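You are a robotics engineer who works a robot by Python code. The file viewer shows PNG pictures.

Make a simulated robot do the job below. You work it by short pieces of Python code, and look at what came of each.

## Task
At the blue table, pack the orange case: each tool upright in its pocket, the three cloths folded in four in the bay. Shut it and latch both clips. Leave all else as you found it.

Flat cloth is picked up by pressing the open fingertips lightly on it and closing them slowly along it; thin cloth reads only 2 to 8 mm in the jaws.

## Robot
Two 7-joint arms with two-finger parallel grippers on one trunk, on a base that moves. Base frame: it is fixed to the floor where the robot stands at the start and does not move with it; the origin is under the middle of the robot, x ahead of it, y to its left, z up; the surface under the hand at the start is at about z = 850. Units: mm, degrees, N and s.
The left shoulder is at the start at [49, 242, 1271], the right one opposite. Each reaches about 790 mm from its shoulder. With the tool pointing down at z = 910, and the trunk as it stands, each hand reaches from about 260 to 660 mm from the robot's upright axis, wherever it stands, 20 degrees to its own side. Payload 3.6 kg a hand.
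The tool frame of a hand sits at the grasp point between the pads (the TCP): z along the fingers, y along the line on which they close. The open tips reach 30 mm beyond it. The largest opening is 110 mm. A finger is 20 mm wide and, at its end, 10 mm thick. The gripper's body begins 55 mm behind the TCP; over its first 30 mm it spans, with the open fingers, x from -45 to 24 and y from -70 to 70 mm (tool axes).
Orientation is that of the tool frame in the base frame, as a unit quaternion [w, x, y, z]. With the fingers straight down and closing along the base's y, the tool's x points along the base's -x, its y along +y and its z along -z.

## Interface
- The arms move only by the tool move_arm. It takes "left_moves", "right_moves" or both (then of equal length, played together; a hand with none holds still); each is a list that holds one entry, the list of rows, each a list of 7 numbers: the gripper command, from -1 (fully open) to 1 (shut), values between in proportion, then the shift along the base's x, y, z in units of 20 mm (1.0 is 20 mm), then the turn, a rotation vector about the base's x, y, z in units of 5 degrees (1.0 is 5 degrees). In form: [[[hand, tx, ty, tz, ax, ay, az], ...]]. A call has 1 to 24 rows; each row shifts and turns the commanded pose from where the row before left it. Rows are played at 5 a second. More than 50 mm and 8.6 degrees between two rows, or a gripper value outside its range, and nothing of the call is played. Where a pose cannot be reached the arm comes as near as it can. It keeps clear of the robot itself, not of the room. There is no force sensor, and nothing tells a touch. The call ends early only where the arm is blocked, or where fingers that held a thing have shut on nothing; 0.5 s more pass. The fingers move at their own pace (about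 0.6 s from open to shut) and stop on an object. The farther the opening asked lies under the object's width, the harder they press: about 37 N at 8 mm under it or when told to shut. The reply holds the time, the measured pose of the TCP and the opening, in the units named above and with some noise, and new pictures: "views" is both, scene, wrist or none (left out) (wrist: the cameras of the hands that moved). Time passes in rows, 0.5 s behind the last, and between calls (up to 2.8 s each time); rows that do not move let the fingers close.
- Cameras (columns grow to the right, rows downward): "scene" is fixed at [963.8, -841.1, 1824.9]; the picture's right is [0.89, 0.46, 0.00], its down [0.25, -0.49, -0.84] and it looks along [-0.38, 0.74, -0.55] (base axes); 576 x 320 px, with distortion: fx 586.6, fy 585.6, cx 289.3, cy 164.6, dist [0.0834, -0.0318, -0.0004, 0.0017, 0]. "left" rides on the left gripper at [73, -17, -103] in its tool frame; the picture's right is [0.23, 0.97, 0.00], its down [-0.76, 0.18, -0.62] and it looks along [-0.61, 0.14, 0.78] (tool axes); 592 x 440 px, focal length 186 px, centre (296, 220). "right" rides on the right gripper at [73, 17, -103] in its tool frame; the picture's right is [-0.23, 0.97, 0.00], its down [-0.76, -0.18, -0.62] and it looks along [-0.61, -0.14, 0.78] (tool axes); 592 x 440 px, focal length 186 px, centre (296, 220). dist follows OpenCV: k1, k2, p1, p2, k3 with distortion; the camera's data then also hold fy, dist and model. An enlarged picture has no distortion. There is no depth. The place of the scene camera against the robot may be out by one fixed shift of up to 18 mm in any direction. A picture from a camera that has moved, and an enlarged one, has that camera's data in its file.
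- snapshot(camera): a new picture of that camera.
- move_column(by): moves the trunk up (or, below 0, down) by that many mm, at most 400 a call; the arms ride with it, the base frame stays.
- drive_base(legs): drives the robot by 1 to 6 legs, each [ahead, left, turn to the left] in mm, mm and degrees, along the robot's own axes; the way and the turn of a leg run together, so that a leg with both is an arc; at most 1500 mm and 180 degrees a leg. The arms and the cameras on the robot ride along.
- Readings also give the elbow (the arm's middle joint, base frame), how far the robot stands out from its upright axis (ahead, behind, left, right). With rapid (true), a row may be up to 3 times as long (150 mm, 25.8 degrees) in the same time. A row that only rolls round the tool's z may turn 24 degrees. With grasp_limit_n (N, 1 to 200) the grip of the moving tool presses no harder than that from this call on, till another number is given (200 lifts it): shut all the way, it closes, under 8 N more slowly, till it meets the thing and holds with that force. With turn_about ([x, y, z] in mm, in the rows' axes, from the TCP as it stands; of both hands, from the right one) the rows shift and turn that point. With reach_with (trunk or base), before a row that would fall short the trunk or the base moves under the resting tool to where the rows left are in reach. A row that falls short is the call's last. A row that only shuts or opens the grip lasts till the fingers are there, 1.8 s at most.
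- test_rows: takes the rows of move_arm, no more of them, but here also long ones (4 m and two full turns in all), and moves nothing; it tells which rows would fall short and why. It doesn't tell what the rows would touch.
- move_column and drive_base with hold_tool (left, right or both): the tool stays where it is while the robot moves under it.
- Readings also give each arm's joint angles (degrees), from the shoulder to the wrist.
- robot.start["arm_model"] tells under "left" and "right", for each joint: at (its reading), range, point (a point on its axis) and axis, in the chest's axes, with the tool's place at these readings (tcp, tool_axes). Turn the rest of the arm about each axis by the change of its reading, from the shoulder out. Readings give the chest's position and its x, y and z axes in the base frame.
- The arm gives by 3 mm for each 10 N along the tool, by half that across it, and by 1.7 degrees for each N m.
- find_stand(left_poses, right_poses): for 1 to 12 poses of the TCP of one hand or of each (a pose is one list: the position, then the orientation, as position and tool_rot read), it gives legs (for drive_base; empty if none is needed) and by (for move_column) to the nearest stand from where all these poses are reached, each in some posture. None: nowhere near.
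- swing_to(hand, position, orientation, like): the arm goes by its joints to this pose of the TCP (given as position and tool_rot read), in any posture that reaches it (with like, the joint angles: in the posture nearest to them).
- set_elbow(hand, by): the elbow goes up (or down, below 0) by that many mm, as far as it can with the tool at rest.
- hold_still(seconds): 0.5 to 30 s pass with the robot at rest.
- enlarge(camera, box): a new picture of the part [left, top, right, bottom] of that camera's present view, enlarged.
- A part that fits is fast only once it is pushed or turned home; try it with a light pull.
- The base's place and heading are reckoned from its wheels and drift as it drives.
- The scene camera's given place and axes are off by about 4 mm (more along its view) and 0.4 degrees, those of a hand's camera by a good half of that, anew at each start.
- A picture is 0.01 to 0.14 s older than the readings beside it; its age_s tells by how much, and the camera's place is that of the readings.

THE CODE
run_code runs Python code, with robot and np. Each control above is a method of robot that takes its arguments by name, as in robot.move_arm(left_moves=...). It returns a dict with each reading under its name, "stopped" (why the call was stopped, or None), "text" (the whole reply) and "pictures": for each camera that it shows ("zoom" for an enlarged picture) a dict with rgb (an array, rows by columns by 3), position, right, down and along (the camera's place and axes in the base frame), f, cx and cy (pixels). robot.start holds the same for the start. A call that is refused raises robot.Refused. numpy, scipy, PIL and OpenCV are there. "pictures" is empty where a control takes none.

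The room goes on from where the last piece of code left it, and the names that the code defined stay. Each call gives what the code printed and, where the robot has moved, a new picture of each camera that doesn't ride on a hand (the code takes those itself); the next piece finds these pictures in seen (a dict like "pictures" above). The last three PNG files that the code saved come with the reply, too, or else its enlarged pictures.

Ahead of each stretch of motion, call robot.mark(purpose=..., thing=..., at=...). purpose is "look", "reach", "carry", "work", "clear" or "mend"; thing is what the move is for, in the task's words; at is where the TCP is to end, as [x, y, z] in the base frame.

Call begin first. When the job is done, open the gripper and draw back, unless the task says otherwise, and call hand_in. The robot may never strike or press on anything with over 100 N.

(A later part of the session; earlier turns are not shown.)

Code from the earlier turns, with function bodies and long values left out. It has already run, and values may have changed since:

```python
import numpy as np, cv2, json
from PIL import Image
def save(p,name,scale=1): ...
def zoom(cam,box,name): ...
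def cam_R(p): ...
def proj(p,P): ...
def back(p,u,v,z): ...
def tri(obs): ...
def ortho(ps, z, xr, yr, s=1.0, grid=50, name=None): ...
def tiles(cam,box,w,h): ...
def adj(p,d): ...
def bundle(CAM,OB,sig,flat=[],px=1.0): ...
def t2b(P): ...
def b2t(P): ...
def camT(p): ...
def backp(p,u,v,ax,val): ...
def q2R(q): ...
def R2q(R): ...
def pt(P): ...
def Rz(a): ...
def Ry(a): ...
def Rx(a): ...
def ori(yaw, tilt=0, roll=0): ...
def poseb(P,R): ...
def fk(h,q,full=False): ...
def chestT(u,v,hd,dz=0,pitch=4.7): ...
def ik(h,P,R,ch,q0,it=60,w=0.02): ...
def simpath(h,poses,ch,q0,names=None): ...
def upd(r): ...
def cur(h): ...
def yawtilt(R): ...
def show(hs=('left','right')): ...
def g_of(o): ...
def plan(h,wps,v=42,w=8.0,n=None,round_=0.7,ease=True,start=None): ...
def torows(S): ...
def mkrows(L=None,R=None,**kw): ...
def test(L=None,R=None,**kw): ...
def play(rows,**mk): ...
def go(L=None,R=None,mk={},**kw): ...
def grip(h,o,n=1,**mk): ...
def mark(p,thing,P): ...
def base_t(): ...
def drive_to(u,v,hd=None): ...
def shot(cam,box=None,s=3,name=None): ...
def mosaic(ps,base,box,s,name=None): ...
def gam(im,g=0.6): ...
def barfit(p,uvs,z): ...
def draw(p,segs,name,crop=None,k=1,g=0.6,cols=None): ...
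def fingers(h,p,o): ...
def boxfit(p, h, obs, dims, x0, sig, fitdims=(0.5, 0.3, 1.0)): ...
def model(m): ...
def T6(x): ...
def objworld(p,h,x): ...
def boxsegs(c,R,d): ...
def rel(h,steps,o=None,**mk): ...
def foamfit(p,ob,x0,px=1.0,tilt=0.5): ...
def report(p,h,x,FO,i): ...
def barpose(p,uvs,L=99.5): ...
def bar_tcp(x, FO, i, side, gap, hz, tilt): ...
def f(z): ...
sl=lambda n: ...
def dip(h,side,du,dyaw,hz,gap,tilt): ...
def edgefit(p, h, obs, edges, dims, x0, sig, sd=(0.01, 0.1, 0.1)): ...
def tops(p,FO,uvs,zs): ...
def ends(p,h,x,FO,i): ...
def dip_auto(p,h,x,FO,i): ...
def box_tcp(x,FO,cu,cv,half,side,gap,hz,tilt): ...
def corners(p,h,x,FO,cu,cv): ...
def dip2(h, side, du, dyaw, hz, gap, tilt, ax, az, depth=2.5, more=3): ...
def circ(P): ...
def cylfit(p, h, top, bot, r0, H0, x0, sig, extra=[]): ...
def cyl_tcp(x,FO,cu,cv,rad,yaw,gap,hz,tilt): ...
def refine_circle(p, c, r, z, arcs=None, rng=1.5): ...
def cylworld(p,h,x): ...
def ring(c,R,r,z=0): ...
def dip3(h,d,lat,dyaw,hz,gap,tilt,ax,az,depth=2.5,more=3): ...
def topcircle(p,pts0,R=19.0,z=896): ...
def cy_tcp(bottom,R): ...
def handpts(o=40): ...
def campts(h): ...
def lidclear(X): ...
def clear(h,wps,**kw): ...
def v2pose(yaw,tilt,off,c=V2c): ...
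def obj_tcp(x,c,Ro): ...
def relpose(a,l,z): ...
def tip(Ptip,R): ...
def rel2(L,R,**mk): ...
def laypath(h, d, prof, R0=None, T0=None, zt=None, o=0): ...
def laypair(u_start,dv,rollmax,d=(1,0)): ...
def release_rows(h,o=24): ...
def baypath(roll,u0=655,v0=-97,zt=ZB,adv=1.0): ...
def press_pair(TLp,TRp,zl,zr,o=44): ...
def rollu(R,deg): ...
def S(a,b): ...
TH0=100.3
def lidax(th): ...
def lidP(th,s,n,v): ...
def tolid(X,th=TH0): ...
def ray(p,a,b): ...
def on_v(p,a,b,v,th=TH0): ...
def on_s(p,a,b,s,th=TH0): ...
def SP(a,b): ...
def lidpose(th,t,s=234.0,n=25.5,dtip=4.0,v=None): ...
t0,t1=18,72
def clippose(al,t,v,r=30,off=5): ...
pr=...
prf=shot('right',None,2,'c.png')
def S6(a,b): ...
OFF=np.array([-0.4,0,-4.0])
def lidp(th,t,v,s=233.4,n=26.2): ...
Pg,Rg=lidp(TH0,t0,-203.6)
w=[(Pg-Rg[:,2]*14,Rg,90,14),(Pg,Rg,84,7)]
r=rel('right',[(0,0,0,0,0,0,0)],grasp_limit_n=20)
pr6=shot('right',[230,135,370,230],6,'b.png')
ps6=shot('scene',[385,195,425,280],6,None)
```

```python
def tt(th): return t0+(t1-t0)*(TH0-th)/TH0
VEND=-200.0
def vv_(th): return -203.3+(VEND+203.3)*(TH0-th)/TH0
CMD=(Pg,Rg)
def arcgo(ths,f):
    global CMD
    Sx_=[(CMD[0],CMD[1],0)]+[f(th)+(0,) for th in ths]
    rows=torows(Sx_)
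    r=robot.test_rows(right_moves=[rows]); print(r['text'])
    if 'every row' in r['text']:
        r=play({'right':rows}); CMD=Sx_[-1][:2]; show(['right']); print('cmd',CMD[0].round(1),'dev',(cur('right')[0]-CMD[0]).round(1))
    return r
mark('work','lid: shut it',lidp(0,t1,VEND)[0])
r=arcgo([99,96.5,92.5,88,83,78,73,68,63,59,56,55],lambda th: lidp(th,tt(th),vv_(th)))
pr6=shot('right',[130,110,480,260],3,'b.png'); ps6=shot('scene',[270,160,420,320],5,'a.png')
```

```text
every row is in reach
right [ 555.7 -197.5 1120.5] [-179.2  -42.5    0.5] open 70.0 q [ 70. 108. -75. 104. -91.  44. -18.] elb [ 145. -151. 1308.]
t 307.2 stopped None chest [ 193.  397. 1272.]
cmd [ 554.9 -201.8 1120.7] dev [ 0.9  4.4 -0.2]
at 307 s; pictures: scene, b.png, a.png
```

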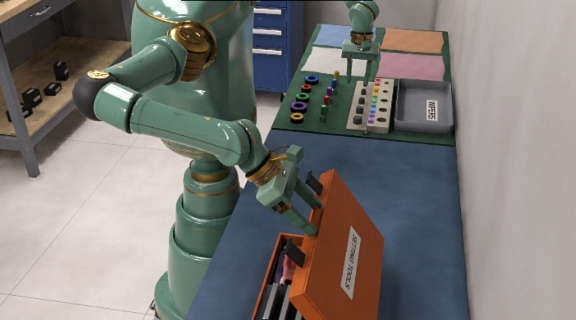

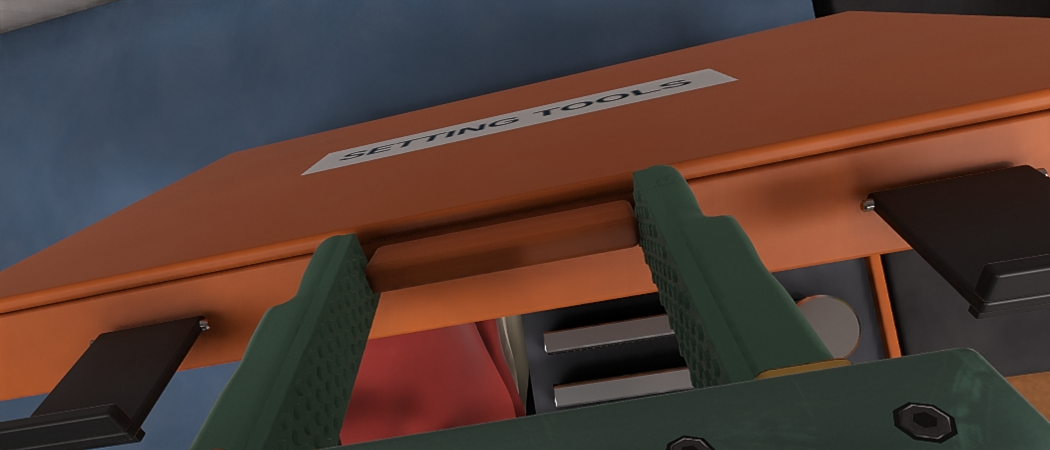

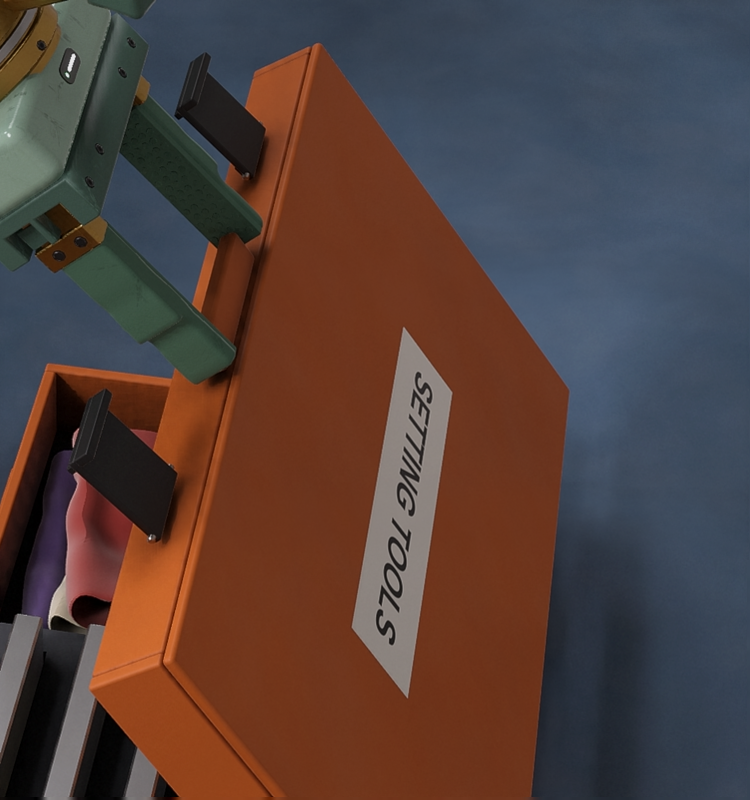

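```python
def vv_(th): return float(np.interp(th,[0,45,53,55],[-196.0,-196.3,-199.5,-201.8]))
r=arcgo([53.5,50.5,46,41,36,31,26,21,17,14,12.5],lambda th: lidp(th,tt(th),vv_(th)))
pr6=shot('right',[60,90,560,290],2.5,'b.png'); ps6=shot('scene',[220,190,400,320],5,'a.png')
```

```text
every row is in reach
right [ 440.3 -192.5  981.9] [-1.796e+02 -6.540e+01 -1.000e-01] open 70.0 q [ 123.  139. -132.  106.  -61.   27.  -77.] elb [  22.  -67. 1149.]
t 309.9 stopped None chest [ 194.  396. 1271.]
cmd [ 439.  -196.1  982.3] dev [ 1.3  3.5 -0.4]
at 310 s; pictures: scene, b.png, a.png
```

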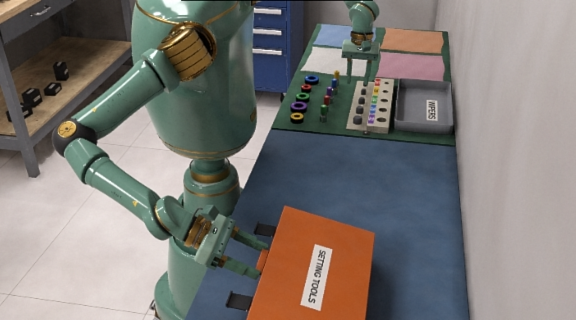

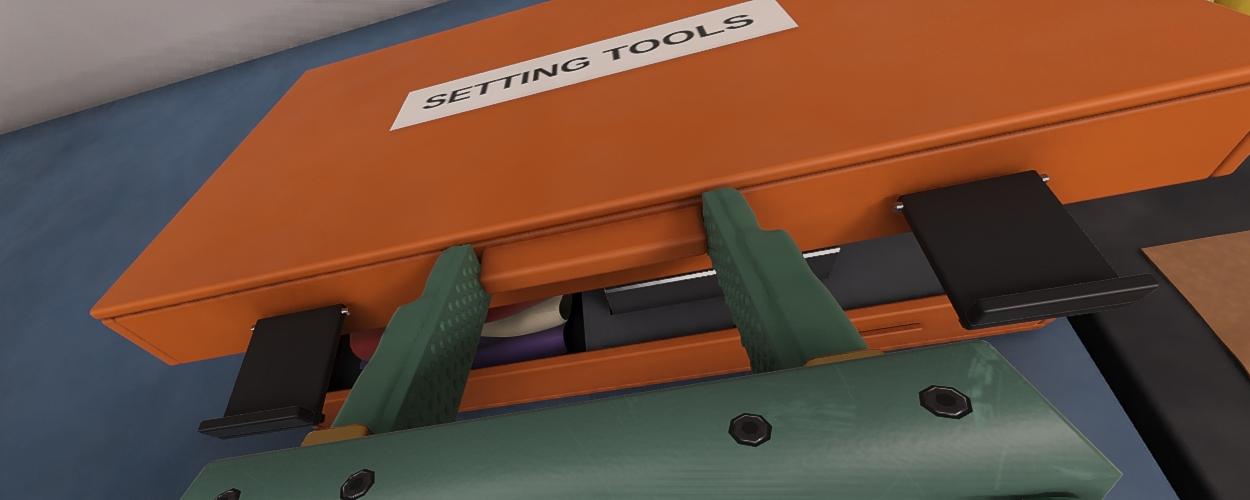

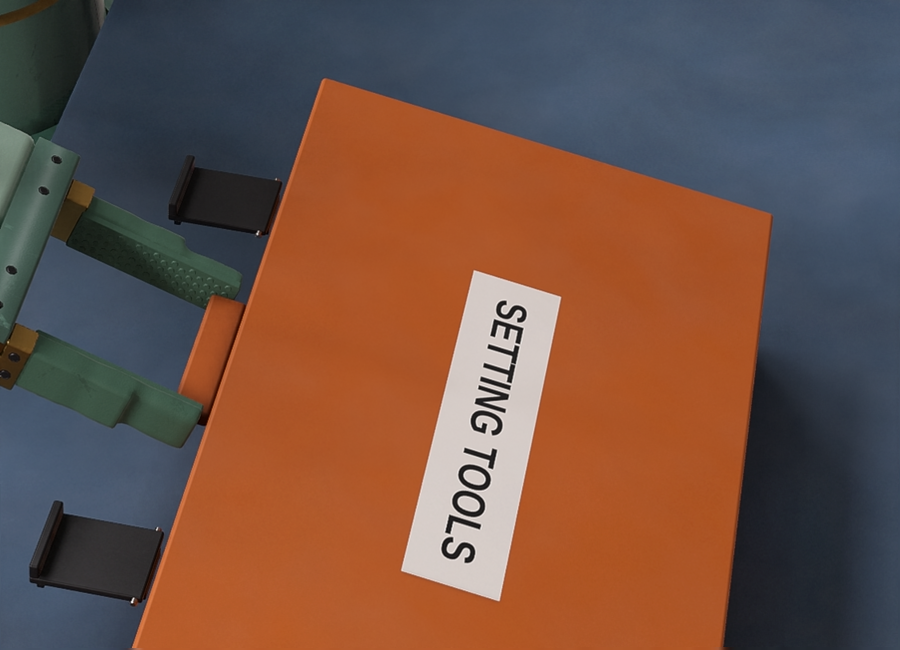

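```python
def vv_(th): return float(np.interp(th,[0,7,11,12.5],[-192.0,-192.3,-194.5,-196.1]))
r=arcgo([11,8.5,6,3.8,2.0,0.8,0.0],lambda th: lidp(th,tt(th),vv_(th)))
pr6=shot('right',[60,90,560,290],2.5,'b.png'); ps6=shot('scene',[200,200,400,320],5,'a.png')
```

```text
every row is in reach
right [ 427.6 -191.4  929.4] [-179.6  -72.     0.6] open 69.6 q [ 134.  147. -140.   96.  -50.   34. -104.] elb [  29.  -31. 1093.]
t 311.7 stopped None chest [ 194.  396. 1271.]
cmd [ 426.7 -192.   929.5] dev [ 0.9  0.6 -0.1]
at 312 s; pictures: scene, b.png, a.png
```

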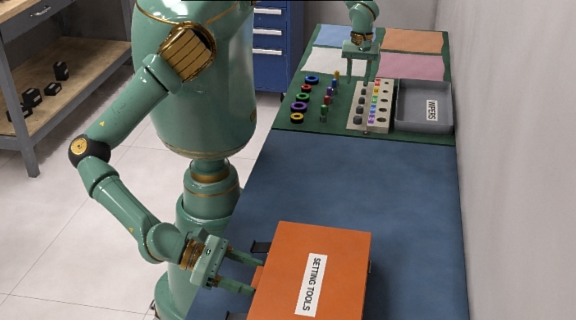

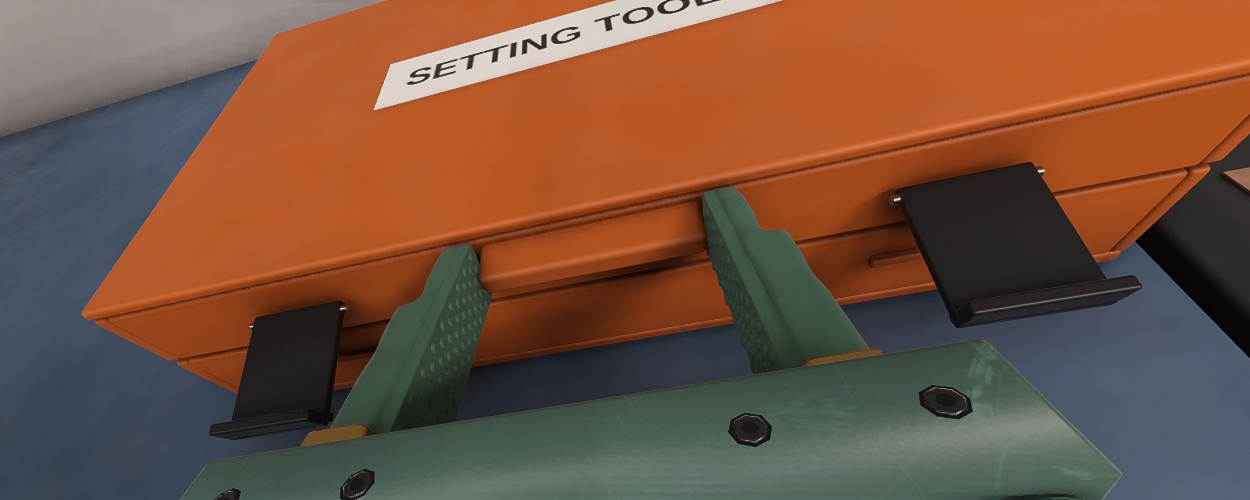

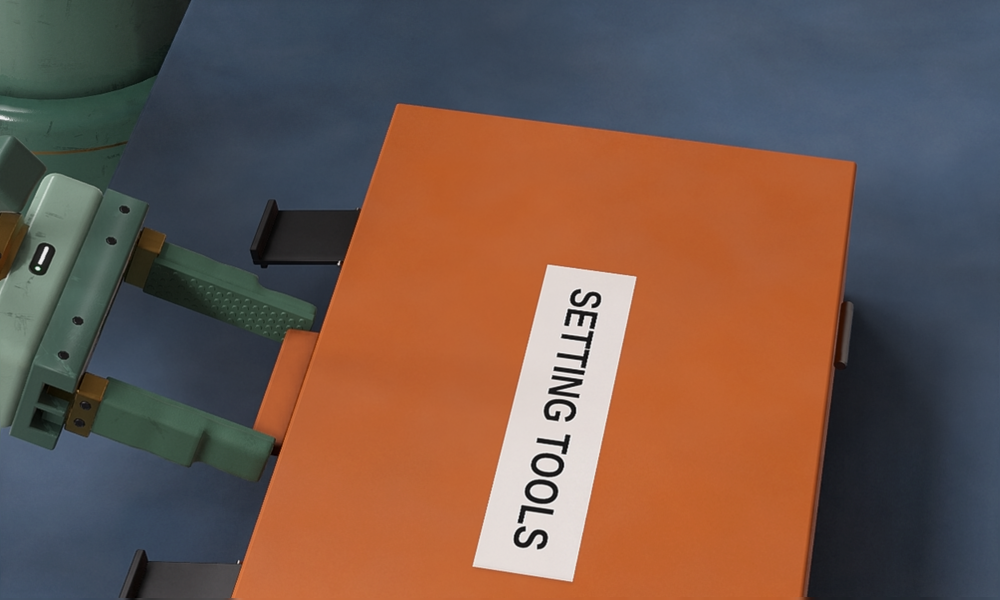

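```python
pA=shot('right',[390,140,580,240],6,None); Image.fromarray(gam(pA['rgb'],0.7)).save('a.png')
pB=shot('right',[80,190,240,280],6,None); Image.fromarray(gam(pB['rgb'],0.7)).save('b.png')
pC=shot('scene',[215,230,295,320],6,None); Image.fromarray(gam(pC['rgb'],0.7)).resize((960,1080),Image.LANCZOS).save('c.png')
print(robot.start['arm_model']['right'])
```

```text
{'at': [123.0, 39.73, -80.23, 120.08, -101.67, 127.57, -140.01], 'range': [[-66.0, 170.0], [-23.0, 147.0], [-147.0, 147.0], [2.0, 144.0], [-164.0, 164.0], [-164.0, 164.0], [-172.0, 172.0]], 'point': [[19.4, -173.6, 0.2], [19.4, -241.7, 0.2], [79.8, -301.5, 39.5], [233.3, -419.0, 145.2], [260.9, -334.1, 182.2], [271.4, -142.9, 223.3], [275.7, -143.0, 168.5]], 'axis': [[0.0, -1.0, 0.0], [0.545, 0.0, -0.8384], [0.6448, -0.6391, 0.4192], [-0.628, -0.1305, 0.7672], [0.0537, 0.9762, 0.21], [-0.5215, 0.658, -0.5433], [0.0773, -0.0018, -0.997]], 'slides': [False, False, False, False, False, False, False], 'tcp': [286.1, -143.2, 33.9], 'tool_axes': [[-0.997, -0.0081, -0.0773], [-0.008, 1.0, -0.0025], [0.0773, -0.0018, -0.997]]}
at 312 s; pictures: a.png, b.png, c.png
```

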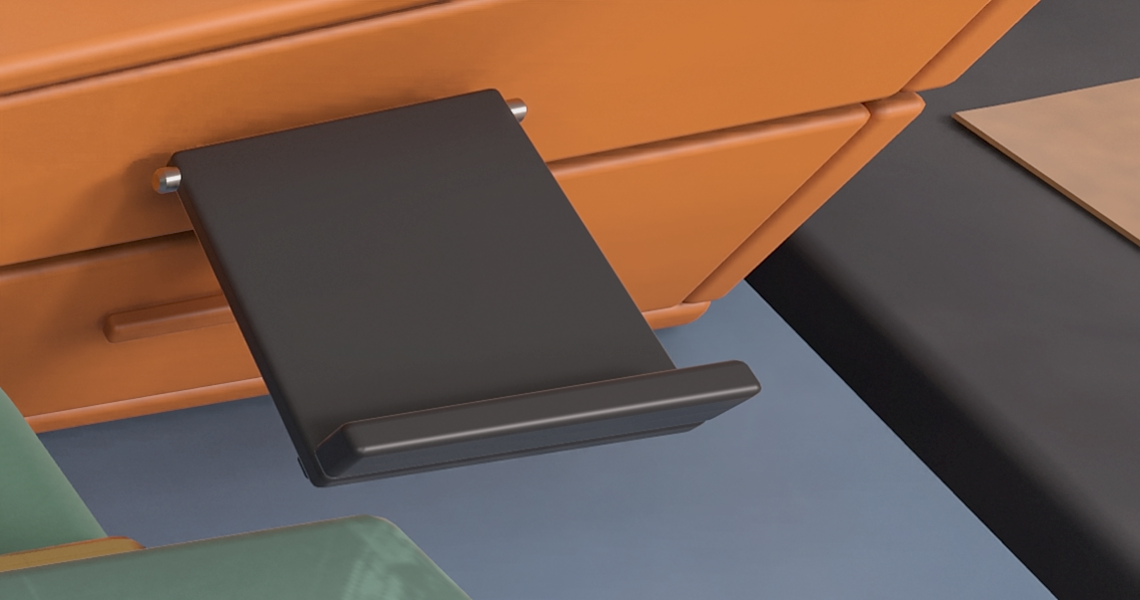

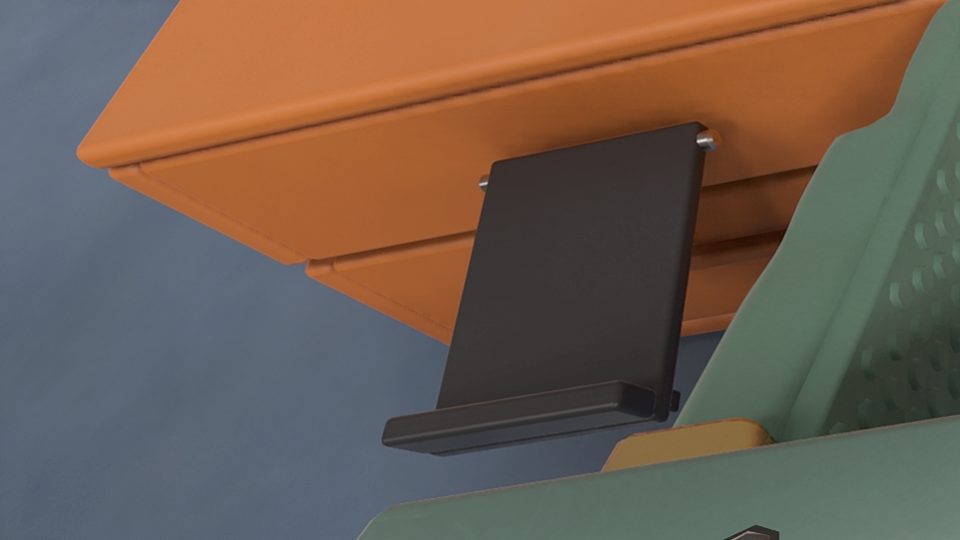

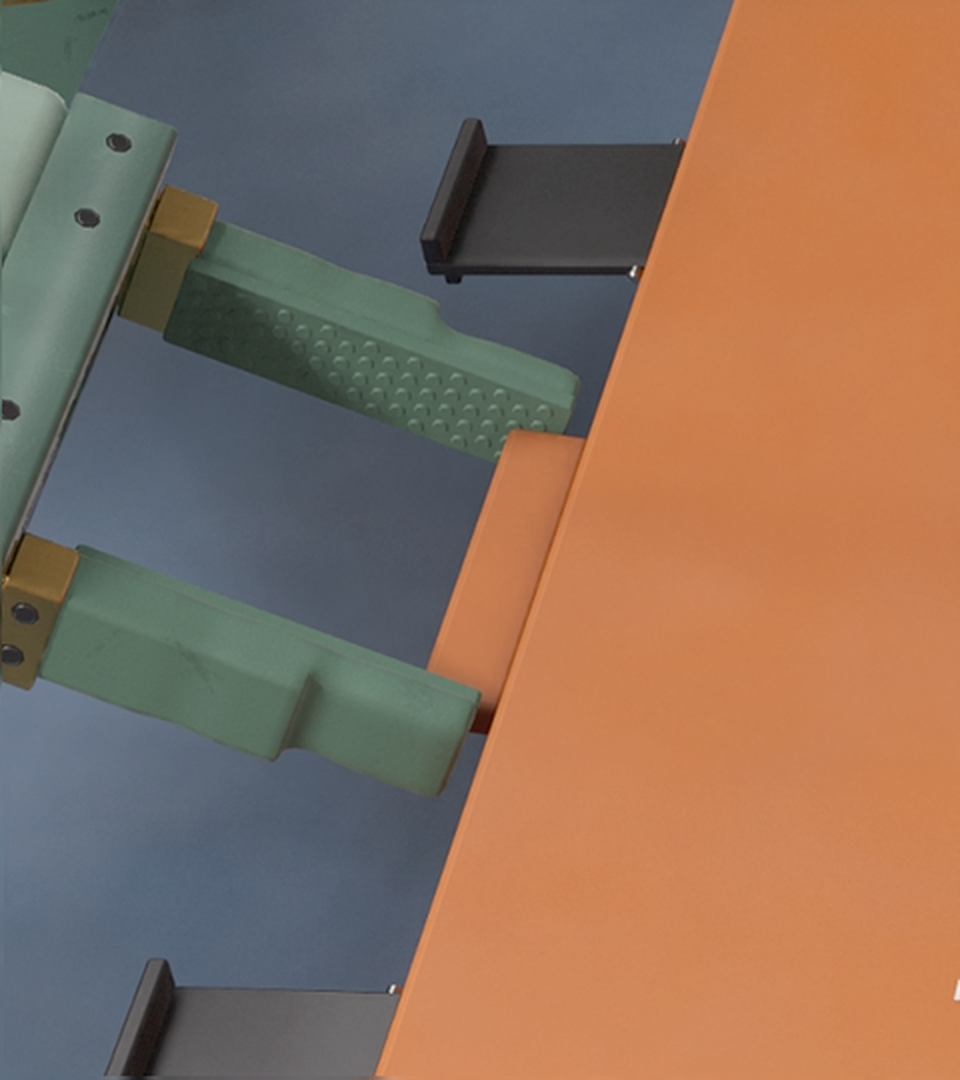

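```python
P,R=cur('right'); print('tip',(P+R[:,2]*30).round(1))
def SC(a,b): return (pC,a/2,b/2)
for n,o1,o2 in [('L pin inner',(pB,712,141),SC(635,273)),('L pin outer',(pB,481,183),SC(679,141)),('L thumb inner top',(pB,620,395),SC(426,238)),('L thumb outer top',(pB,385,435),SC(470,120)),('R pin inner',(pA,160,181),SC(393,989)),('R thumb inner top',(pA,350,440),SC(155,961))]:
    X,e=tri([o1,o2]); print(n,X.round(1),np.round(e,1))
for uu in (456,458,460,462):
    print(uu,'pins',[backp(p,a,b,0,uu).round(1) for p,a,b in [(pB,481,183),(pB,714,141),(pA,158,181),(pA,524,108)]])
for uu in (460,463):
    print(uu,'lid corners top',backp(pB,80,155,0,uu).round(1),'seam L',backp(pB,287,264,0,uu).round(1),backp(pB,308,268,0,uu).round(1),'seam R',backp(pA,955,80,0,uu).round(1),backp(pA,922,100,0,uu).round(1),'bottom R',backp(pA,705,315,0,uu).round(1),'catch',backp(pA,108,325,0,uu-3).round(1),backp(pA,112,340,0,uu-3).round(1))
```

```text
tip [ 456.1 -191.5  920.1]
L pin inner [ 456.8 -101.6  916.3] [0.1 0.1]
L pin outer [456.8 -63.5 917.2] [0.5 0.5]
L thumb inner top [ 415.8 -100.2  917.6] [0.8 0.8]
L thumb outer top [415.6 -65.9 918.1] [0.8 0.8]
R pin inner [ 456.5 -284.5  916.7] [0.8 0.8]
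R thumb inner top [ 415.3 -286.4  916.9] [0.8 0.8]
456 pins [array([456. , -64.2, 918.5]), array([ 456. , -102.6,  917.3]), array([ 456. , -284.8,  916.4]), array([ 456. , -326.7,  916.2])]
458 pins [array([458. , -61.4, 916.3]), array([ 458. , -100.6,  915.1]), array([ 458. , -286.3,  914.2]), array([ 458., -329.,  914.])]
460 pins [array([460. , -58.6, 914.1]), array([460. , -98.5, 912.9]), array([ 460. , -287.8,  911.9]), array([ 460. , -331.3,  911.7])]
462 pins [array([462. , -55.8, 911.9]), array([462. , -96.5, 910.7]), array([ 462. , -289.2,  909.7]), array([ 462. , -333.6,  909.5])]
460 lid corners top [460.  -12.7 937.2] seam L [460.  -11.1 903.9] [460.  -13.  901.8] seam R [ 460.  -386.7  900.8] [ 460.  -385.1  898.1] bottom R [ 460.  -387.8  854.7] catch [ 457.  -287.2  886.4] [ 457.  -288.8  882.3]
463 lid corners top [463.   -7.3 934.6] seam L [463.   -5.6 900.3] [463.   -7.5 898.2] seam R [ 463.  -391.7  897.1] [ 463.  -390.   894.3] bottom R [ 463.  -392.8  849.7] catch [ 460.  -289.4  882.2] [ 460.  -291.1  878.1]
at 312 s; pictures: none, as the robot has not moved
```

```python
pT=shot('right',[230,150,380,225],6,None); Image.fromarray(gam(pT['rgb'],0.7)).save('a.png')
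def on_ty(p,a,b,y):
    P,R=p['tcp']['right']; o=R.T@(p['position']-P); d=R.T@ray(p,a,b); return (o+d*(y-o[1])/d[1]).round(1)
for sy in (-35,35):
    for sx in (-10,10):
        X=P+R@np.array([sx,sy,30.]); print(sx,sy,X.round(1),proj(pT,X)[0].round(),(proj(pC,X)[0]*2).round())
```

```text
-10 -35 [ 453.1 -156.5  910.5] [175. 355.] [549. 492.]
10 -35 [ 459.3 -156.5  929.5] [123. 236.] [579. 420.]
-10 35 [ 452.9 -226.5  910.7] [660. 260.] [454. 765.]
10 35 [ 459.1 -226.5  929.7] [647. 124.] [485. 693.]
at 312 s; pictures: a.png
```

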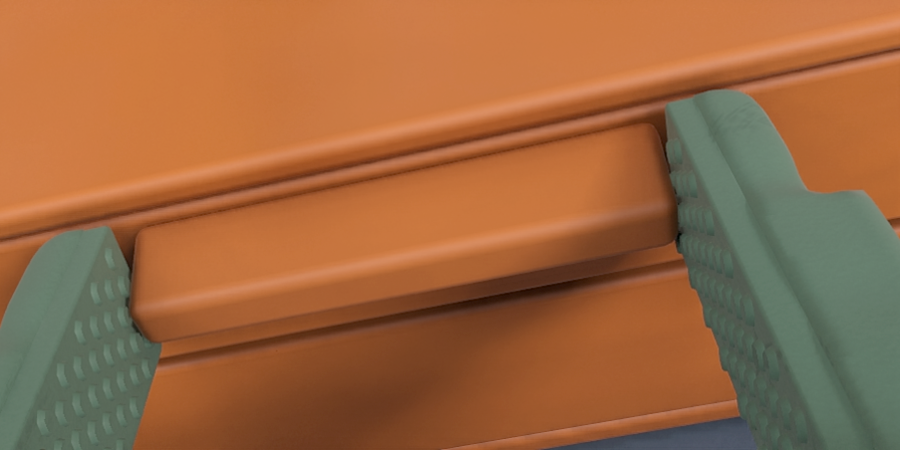

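```python
PINT=np.array([456.7,0,913.3])
def cp(al,v,r=34,off=7.0,t=None):
    a=np.radians(al); e=np.array([-np.sin(a),0,-np.cos(a)]); nrm=np.array([-np.cos(a),0,np.sin(a)])
    t=(25+(80-al)*0.4) if t is None else t
    R=ori(-180,-t); T=PINT+e*r+nrm*off; T[1]=v; return T-R[:,2]*30,R
Pc,Rc_=CMD
def toclip(v):
    return [(Pc+(0,0,0.1),Rc_,86,0.08),(Pc+(-14,0,22),ori(-180,-64),86,14),(cp(80,(v-192)/2,off=40,t=44)[0],ori(-180,-44),30,30),cp(80,v,off=22)+(0,20)]
for v in (-83,-305):
    w=toclip(v)+[cp(al,v)+(0,) for al in (80,50,25,0)]
    r=test(R=w,start=CMD,n=24)
q0=np.array(LAST['right_joint angles']) if 'LAST' in globals() else None
print(q0)
```

```text
24 rows: every row is in reach
24 rows: every row is in reach
None
at 312 s; pictures: scene
```

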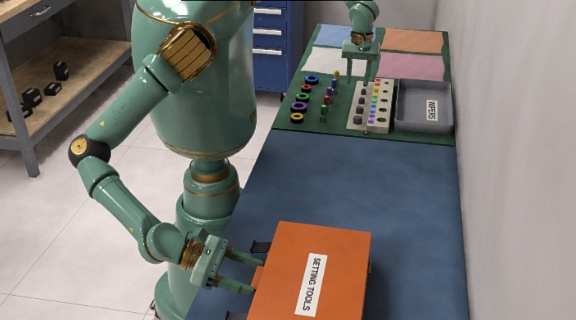

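```python
mark('clear','lid: tab',Pc+(-14,0,22))
r=rel('right',[(0,0,-1,0,0,0,88)],grasp_limit_n=200)
CMD=(Pc+(0,0,-1),Rc_)
vL=-83.0
w=[(Pc+(-12,0,24),ori(-180,-64),86,14),(cp(80,-150,off=46,t=46)[0],ori(-180,-46),30,26),(cp(80,vL-8,off=32)[0],ori(-180,-27),0,22),cp(80,vL,off=20)+(0,12)]
r=test(R=w,start=CMD)
if 'every row' in r['text']:
    mark('reach','left clip',w[-1][0])
    r=go(R=w,start=CMD); CMD=w[-1][:2]; print(CMD[0])
    pA=shot('right',[200,110,400,260],5,None); Image.fromarray(gam(pA['rgb'],0.7)).save('a.png')
    pC=shot('scene',[215,205,305,295],6,None); Image.fromarray(gam(pC['rgb'],0.7)).resize((1080,1080),Image.LANCZOS).save('c.png')
```

```text
right [ 426.4 -192.4  928.3] [179.9 -72.4   0. ] open 88.0 q [ 135.  147. -139.   95.  -50.   35. -104.] elb [  29.  -29. 1091.]
t 312.4 stopped None chest [ 193.  395. 1271.]
11 rows: every row is in reach
right [407.7 -82.9 953.8] [-180.   -25.2   -0. ] open 0.0 q [  5. 117. -64. 132.   1. -20. -70.] elb [ 220. -136. 1390.]
t 315.0 stopped None chest [ 193.  395. 1272.]
[407.06502499 -83.         954.28135063]
at 315 s; pictures: scene, a.png, c.png
```

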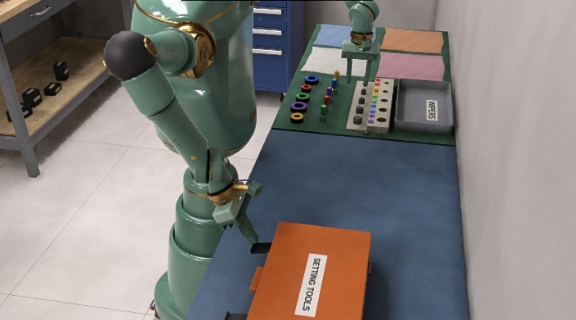

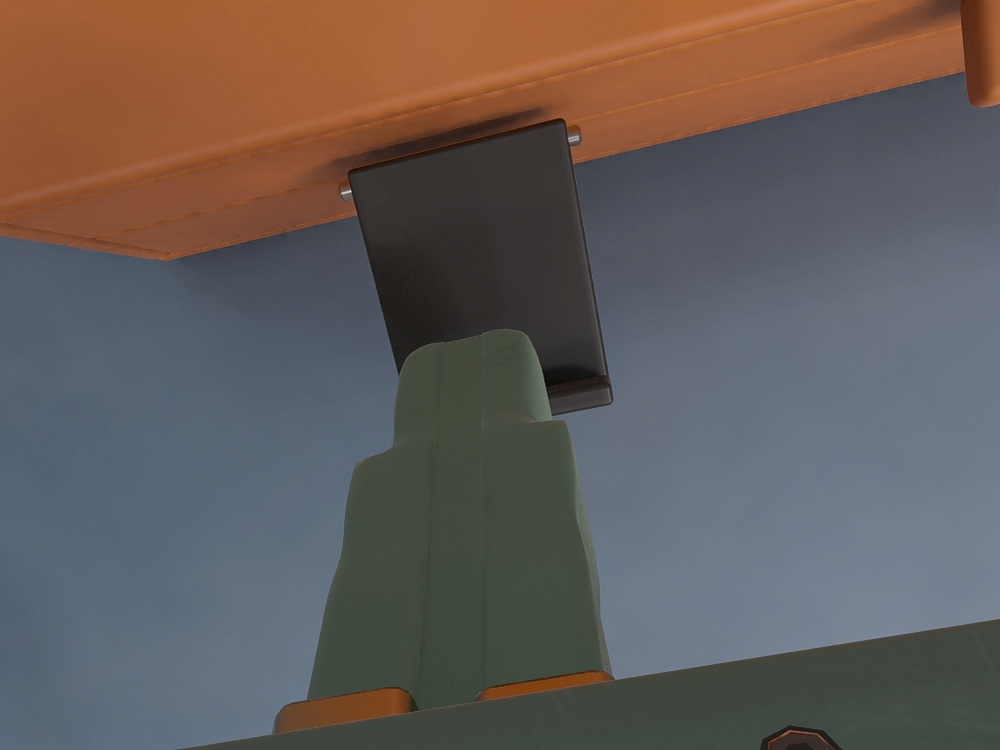

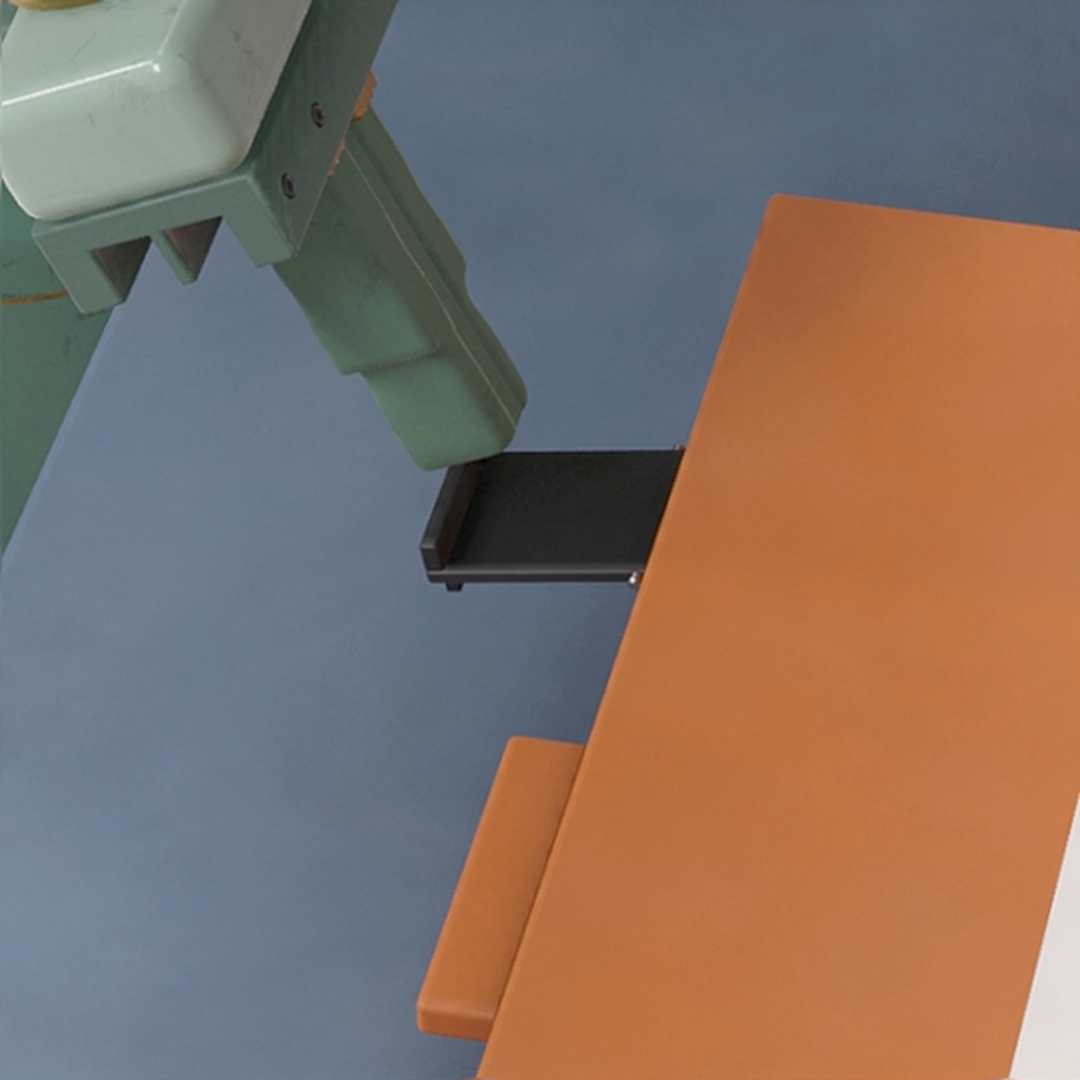

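```python
P,R=cur('right'); print('tip',(P+R[:,2]*30).round(1))
for n,o1,o2 in [('L pin inner',(pA,579,137),SC(633,580)),('L pin outer',(pA,343,192),SC(678,447)),('L thumb inner top',(pA,611,402),SC(421,543))]:
    X,e=tri([o1,o2]); print(n,X.round(1),np.round(e,1))
for z in (913,916,919): print(z,back(pA,340,192,z).round(1),back(pA,581,137,z).round(1))
for sy in (-10,0,10):
    for sx in (-10,10):
        X=P+R@np.array([sx,sy,30.]); print(sx,sy,X.round(1),proj(pA,X)[0].round(),(proj(pC,X)[0]*2).round())
```

```text
tip [420.5 -82.9 926.7]
L pin inner [ 457.8 -106.8  919.2] [0.2 0.2]
L pin outer [458.1 -67.8 919.1] [0.5 0.5]
L thumb inner top [ 415.9 -104.3  919. ] [0.1 0.1]
913 [459.7 -65.8 913. ] [ 459.  -107.3  913. ]
916 [459.1 -66.4 916. ] [ 458.5 -107.1  916. ]
919 [458.6 -67.  919. ] [ 458. -107.  919.]
-10 -10 [411.4 -72.9 922.4] [434. 467.] [439. 420.]
10 -10 [429.5 -72.9 930.9] [401. 364.] [529. 398.]
-10 0 [411.4 -82.9 922.4] [491. 456.] [427. 453.]
10 0 [429.5 -82.9 930.9] [463. 351.] [517. 431.]
-10 10 [411.4 -92.9 922.4] [549. 444.] [414. 487.]
10 10 [429.5 -92.9 930.9] [525. 337.] [504. 466.]
at 315 s; pictures: none, as the robot has not moved
```

```python
PINT=np.array([456.4,0,915.0]); vL=-87.0
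def seq(poses,o=0):
    global CMD
    Sx_=[(CMD[0],CMD[1],o)]+[(p[0],p[1],o) for p in poses]
    rows=torows(Sx_)
    r=robot.test_rows(right_moves=[rows]); print(r['text'])
    if 'every row' in r['text']:
        r=play({'right':rows}); CMD=Sx_[-1][:2]; show(['right']); print('cmd',CMD[0].round(1),'dev',(cur('right')[0]-CMD[0]).round(1))
    return r
mark('work','left clip: latch it',cp(0,vL)[0])
r=seq([cp(80,-85.5,off=15),cp(78,vL,off=9.5),cp(69,vL,off=8),cp(58,vL),cp(46,vL),cp(34,vL),cp(23,vL),cp(15,vL),cp(11,vL)])
pA=shot('right',[200,110,400,260],5,None); Image.fromarray(gam(pA['rgb'],0.7)).save('a.png')
pC=shot('scene',[215,205,305,295],6,None); Image.fromarray(gam(pC['rgb'],0.7)).resize((1080,1080),Image.LANCZOS).save('c.png')
```

```text
every row is in reach
right [419.5 -86.7 901.4] [-179.6  -53.1    0.4] open 0.0 q [  43.   99. -112.  119.  -56.  -47.  -21.] elb [ 183. -159. 1283.]
t 317.1 stopped None chest [ 193.  395. 1272.]
cmd [419.2 -87.  901.2] dev [0.3 0.3 0.2]
at 317 s; pictures: scene, a.png, c.png
```

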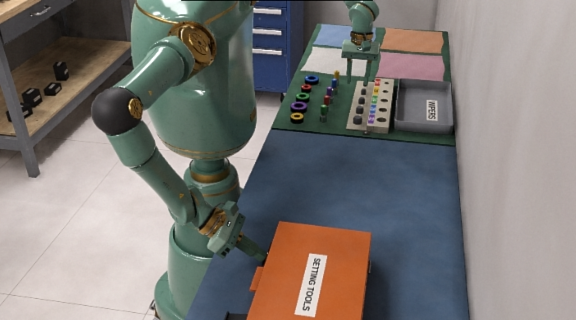

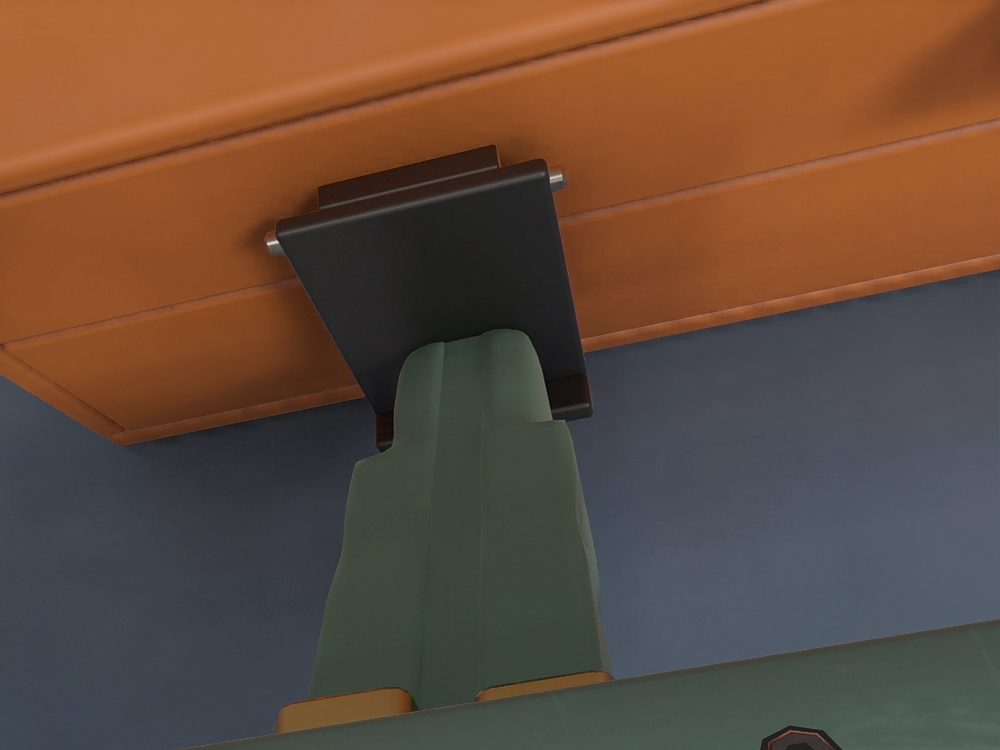

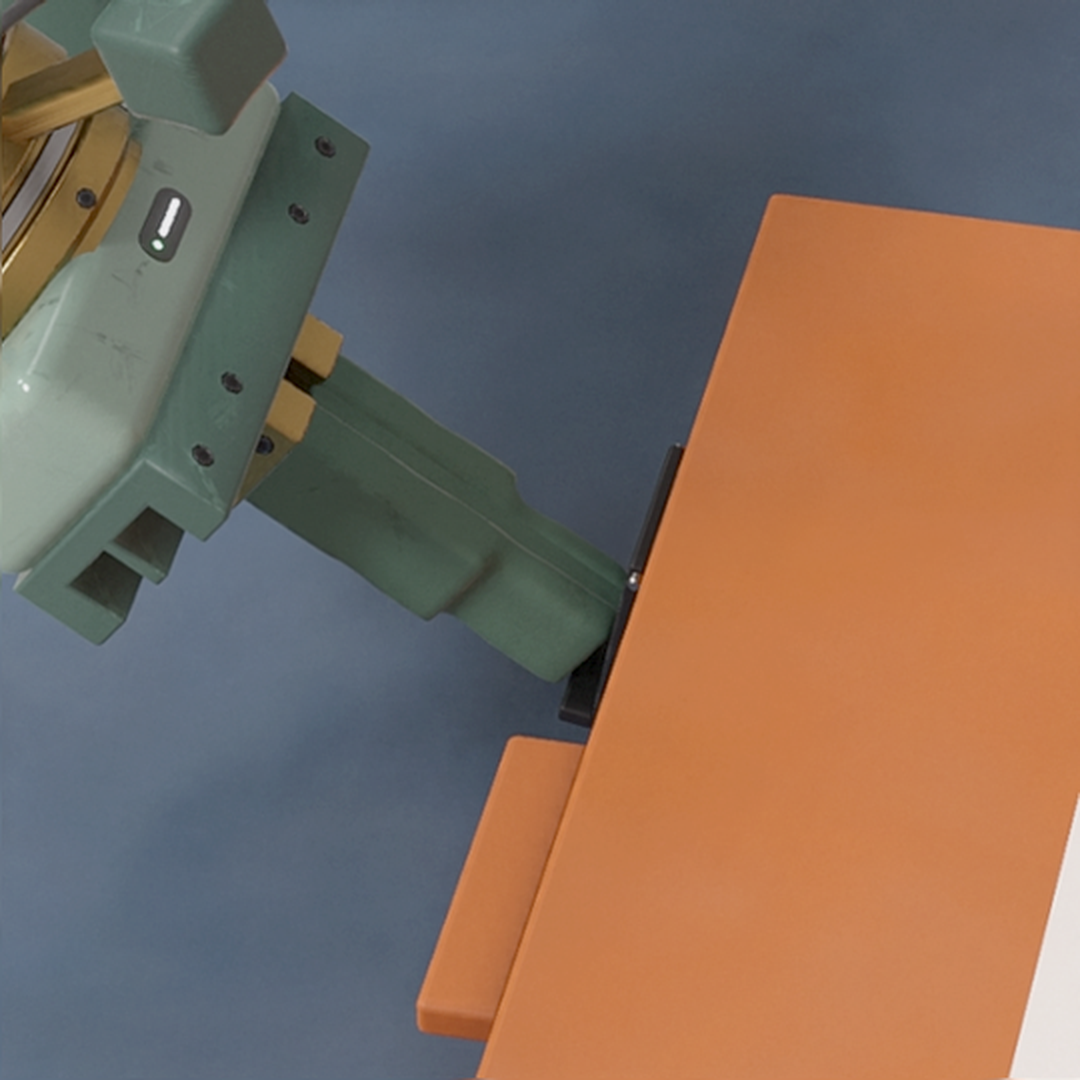

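```python
def clipang(pC,pin,lip,v):
    A=backp(*SC(*pin),1,v); B=backp(*SC(*lip),1,v); d=B-A
    return d.round(1), round(np.degrees(np.arctan2(-d[0],-d[2]))-np.degrees(np.arctan2(8.5,42)),1)
print(clipang(pC,(633,580),(560,718),-101))
r=seq([cp(7,vL),cp(3.5,vL),cp(0.5,vL),cp(-2,vL),cp(-4,vL)])
pA=shot('right',[200,110,400,260],5,None); Image.fromarray(gam(pA['rgb'],0.7)).save('a.png')
pC=shot('scene',[215,205,305,295],6,None); Image.fromarray(gam(pC['rgb'],0.7)).resize((1080,1080),Image.LANCZOS).save('c.png')
```

```text
(array([-15.4,   0. , -38.3]), np.float64(10.4))
every row is in reach
right [423.3 -87.3 896.2] [-179.8  -58.5    0.4] open 0.0 q [  42.   96. -115.  116.  -58.  -56.  -14.] elb [ 194. -160. 1267.]
t 318.4 stopped None chest [ 192.  395. 1272.]
cmd [426.2 -87.  896.2] dev [-2.9 -0.3 -0. ]
at 318 s; pictures: scene, a.png, c.png
```

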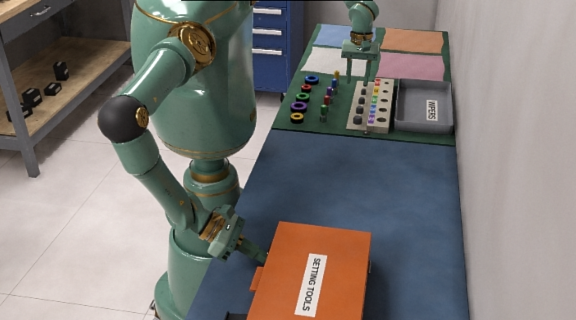

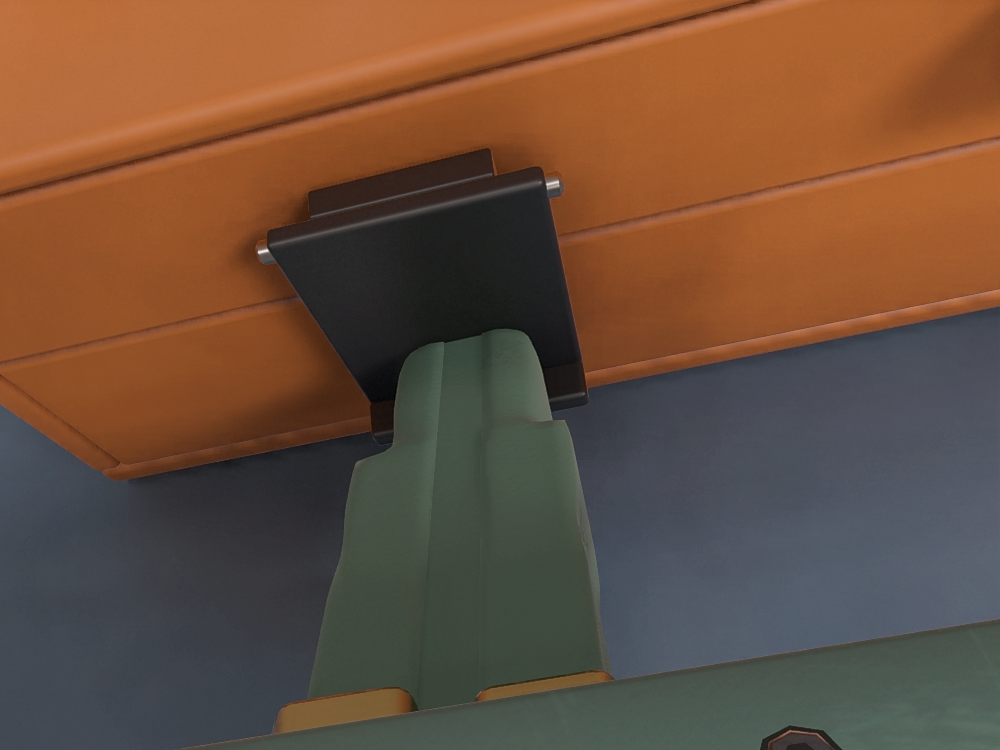

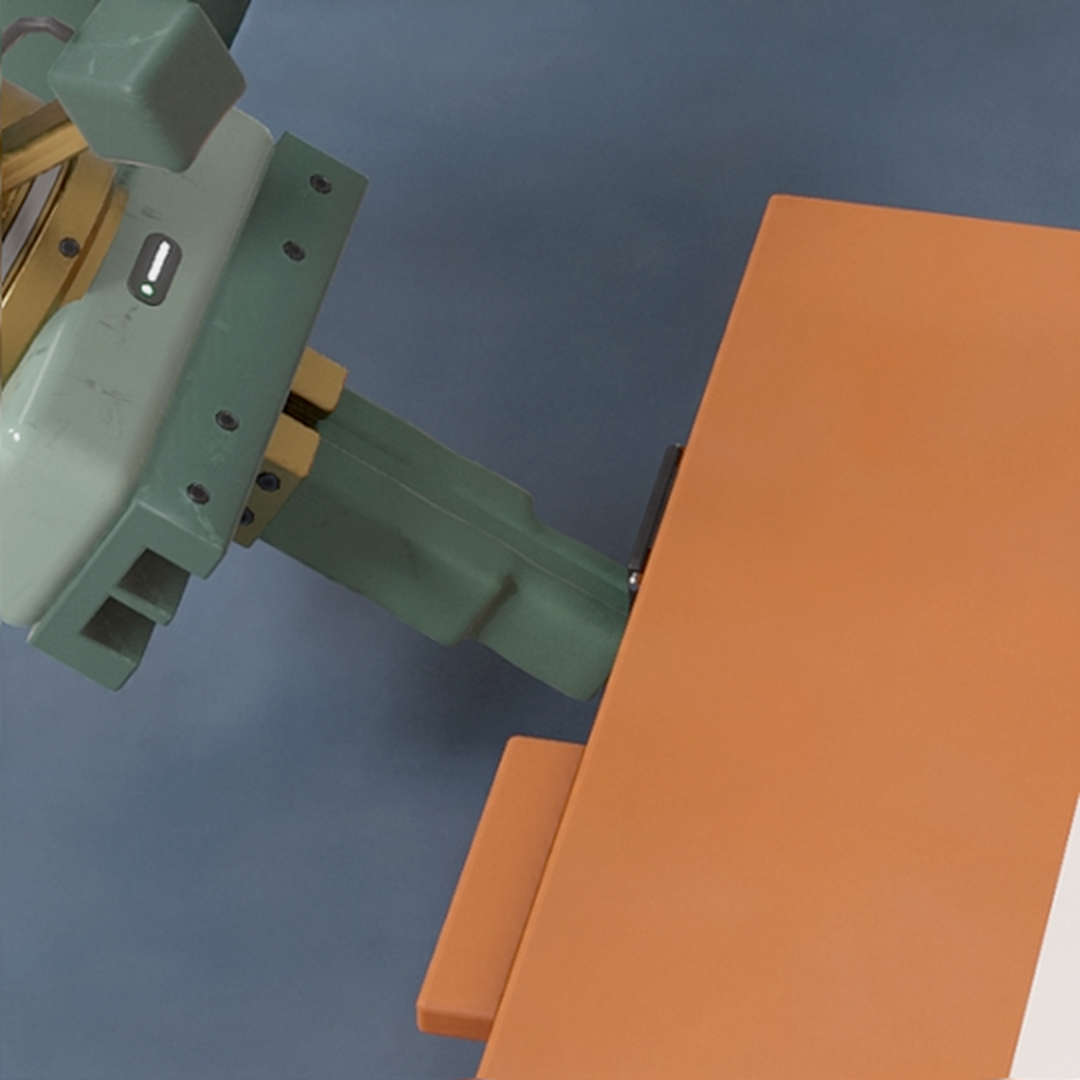

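```python
pZ=shot('right',[240,130,330,205],6,None); Image.fromarray(gam(pZ['rgb'],0.55)).resize((1080,900),Image.LANCZOS).save('a.png')
def width_solve(p,q1,q2,w):
    d1=ray(p,*q1);d2=ray(p,*q2);o=p['position']
    # both points share u and z, differ by w in v
    A=np.stack([d1,-d2],1); t,*_=np.linalg.lstsq(A,np.array([0,w,0.]),rcond=None); return o+d1*t[0],o+d2*t[1]
a,b=width_solve(pA,(257,254),(563,185),42); print('pin',a.round(1),b.round(1))
for w_ in (35,36,37):
    a1,b1=width_solve(pA,(268,237),(546,172),w_); a2,b2=width_solve(pA,(370,403),(583,362),w_); a3,b3=width_solve(pA,(372,438),(589,398),w_)
    print(w_,'top',a1.round(1),b1.round(1),'lip root',a2.round(1),b2.round(1),'lip',a3.round(1),b3.round(1))
```

```text
pin [459.3 -64.6 914.9] [ 459.  -106.6  914.6]
35 top [453.8 -69.7 923.7] [ 453.7 -104.7  923.6] lip root [451.8 -70.3 883.7] [ 451.3 -105.2  883.4] lip [445.2 -70.1 884. ] [ 444.6 -105.1  883.7]
36 top [456.1 -68.7 921.2] [ 455.9 -104.7  921.1] lip root [454.  -69.3 880. ] [ 453.5 -105.3  879.7] lip [447.2 -69.2 880.4] [ 446.6 -105.2  880. ]
37 top [458.3 -67.8 918.6] [ 458.2 -104.8  918.5] lip root [456.2 -68.3 876.3] [ 455.7 -105.3  876. ] lip [449.3 -68.2 876.7] [ 448.7 -105.2  876.4]
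at 318 s; pictures: a.png
```

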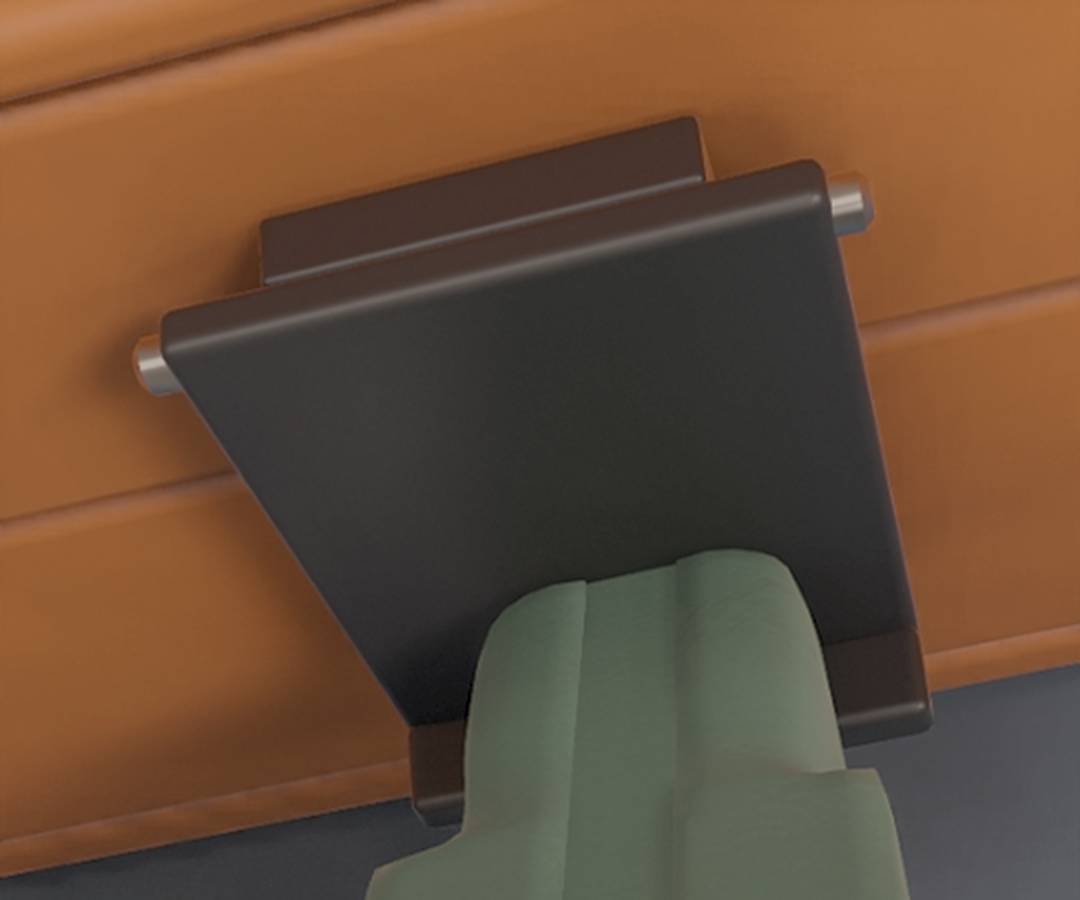

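```python
P1,R1=CMD
r=seq([(P1+(1.5,0,-0.3),R1),(P1+(3,0,-0.6),R1)])
pZ2=shot('right',[240,130,330,205],6,None); Image.fromarray(gam(pZ2['rgb'],0.55)).resize((1080,900),Image.LANCZOS).save('a.png')
pC=shot('scene',[215,205,305,295],6,None); Image.fromarray(gam(pC['rgb'],0.7)).resize((1080,1080),Image.LANCZOS).save('c.png')
```

```text
every row is in reach
right [423.3 -88.  895.3] [-179.9  -58.4    0.2] open 0.0 q [  42.   96. -115.  116.  -58.  -56.  -14.] elb [ 194. -160. 1267.]
t 318.8 stopped None chest [ 192.  395. 1272.]
cmd [429.2 -87.  895.6] dev [-5.9 -1.  -0.3]
at 319 s; pictures: scene, a.png, c.png
```

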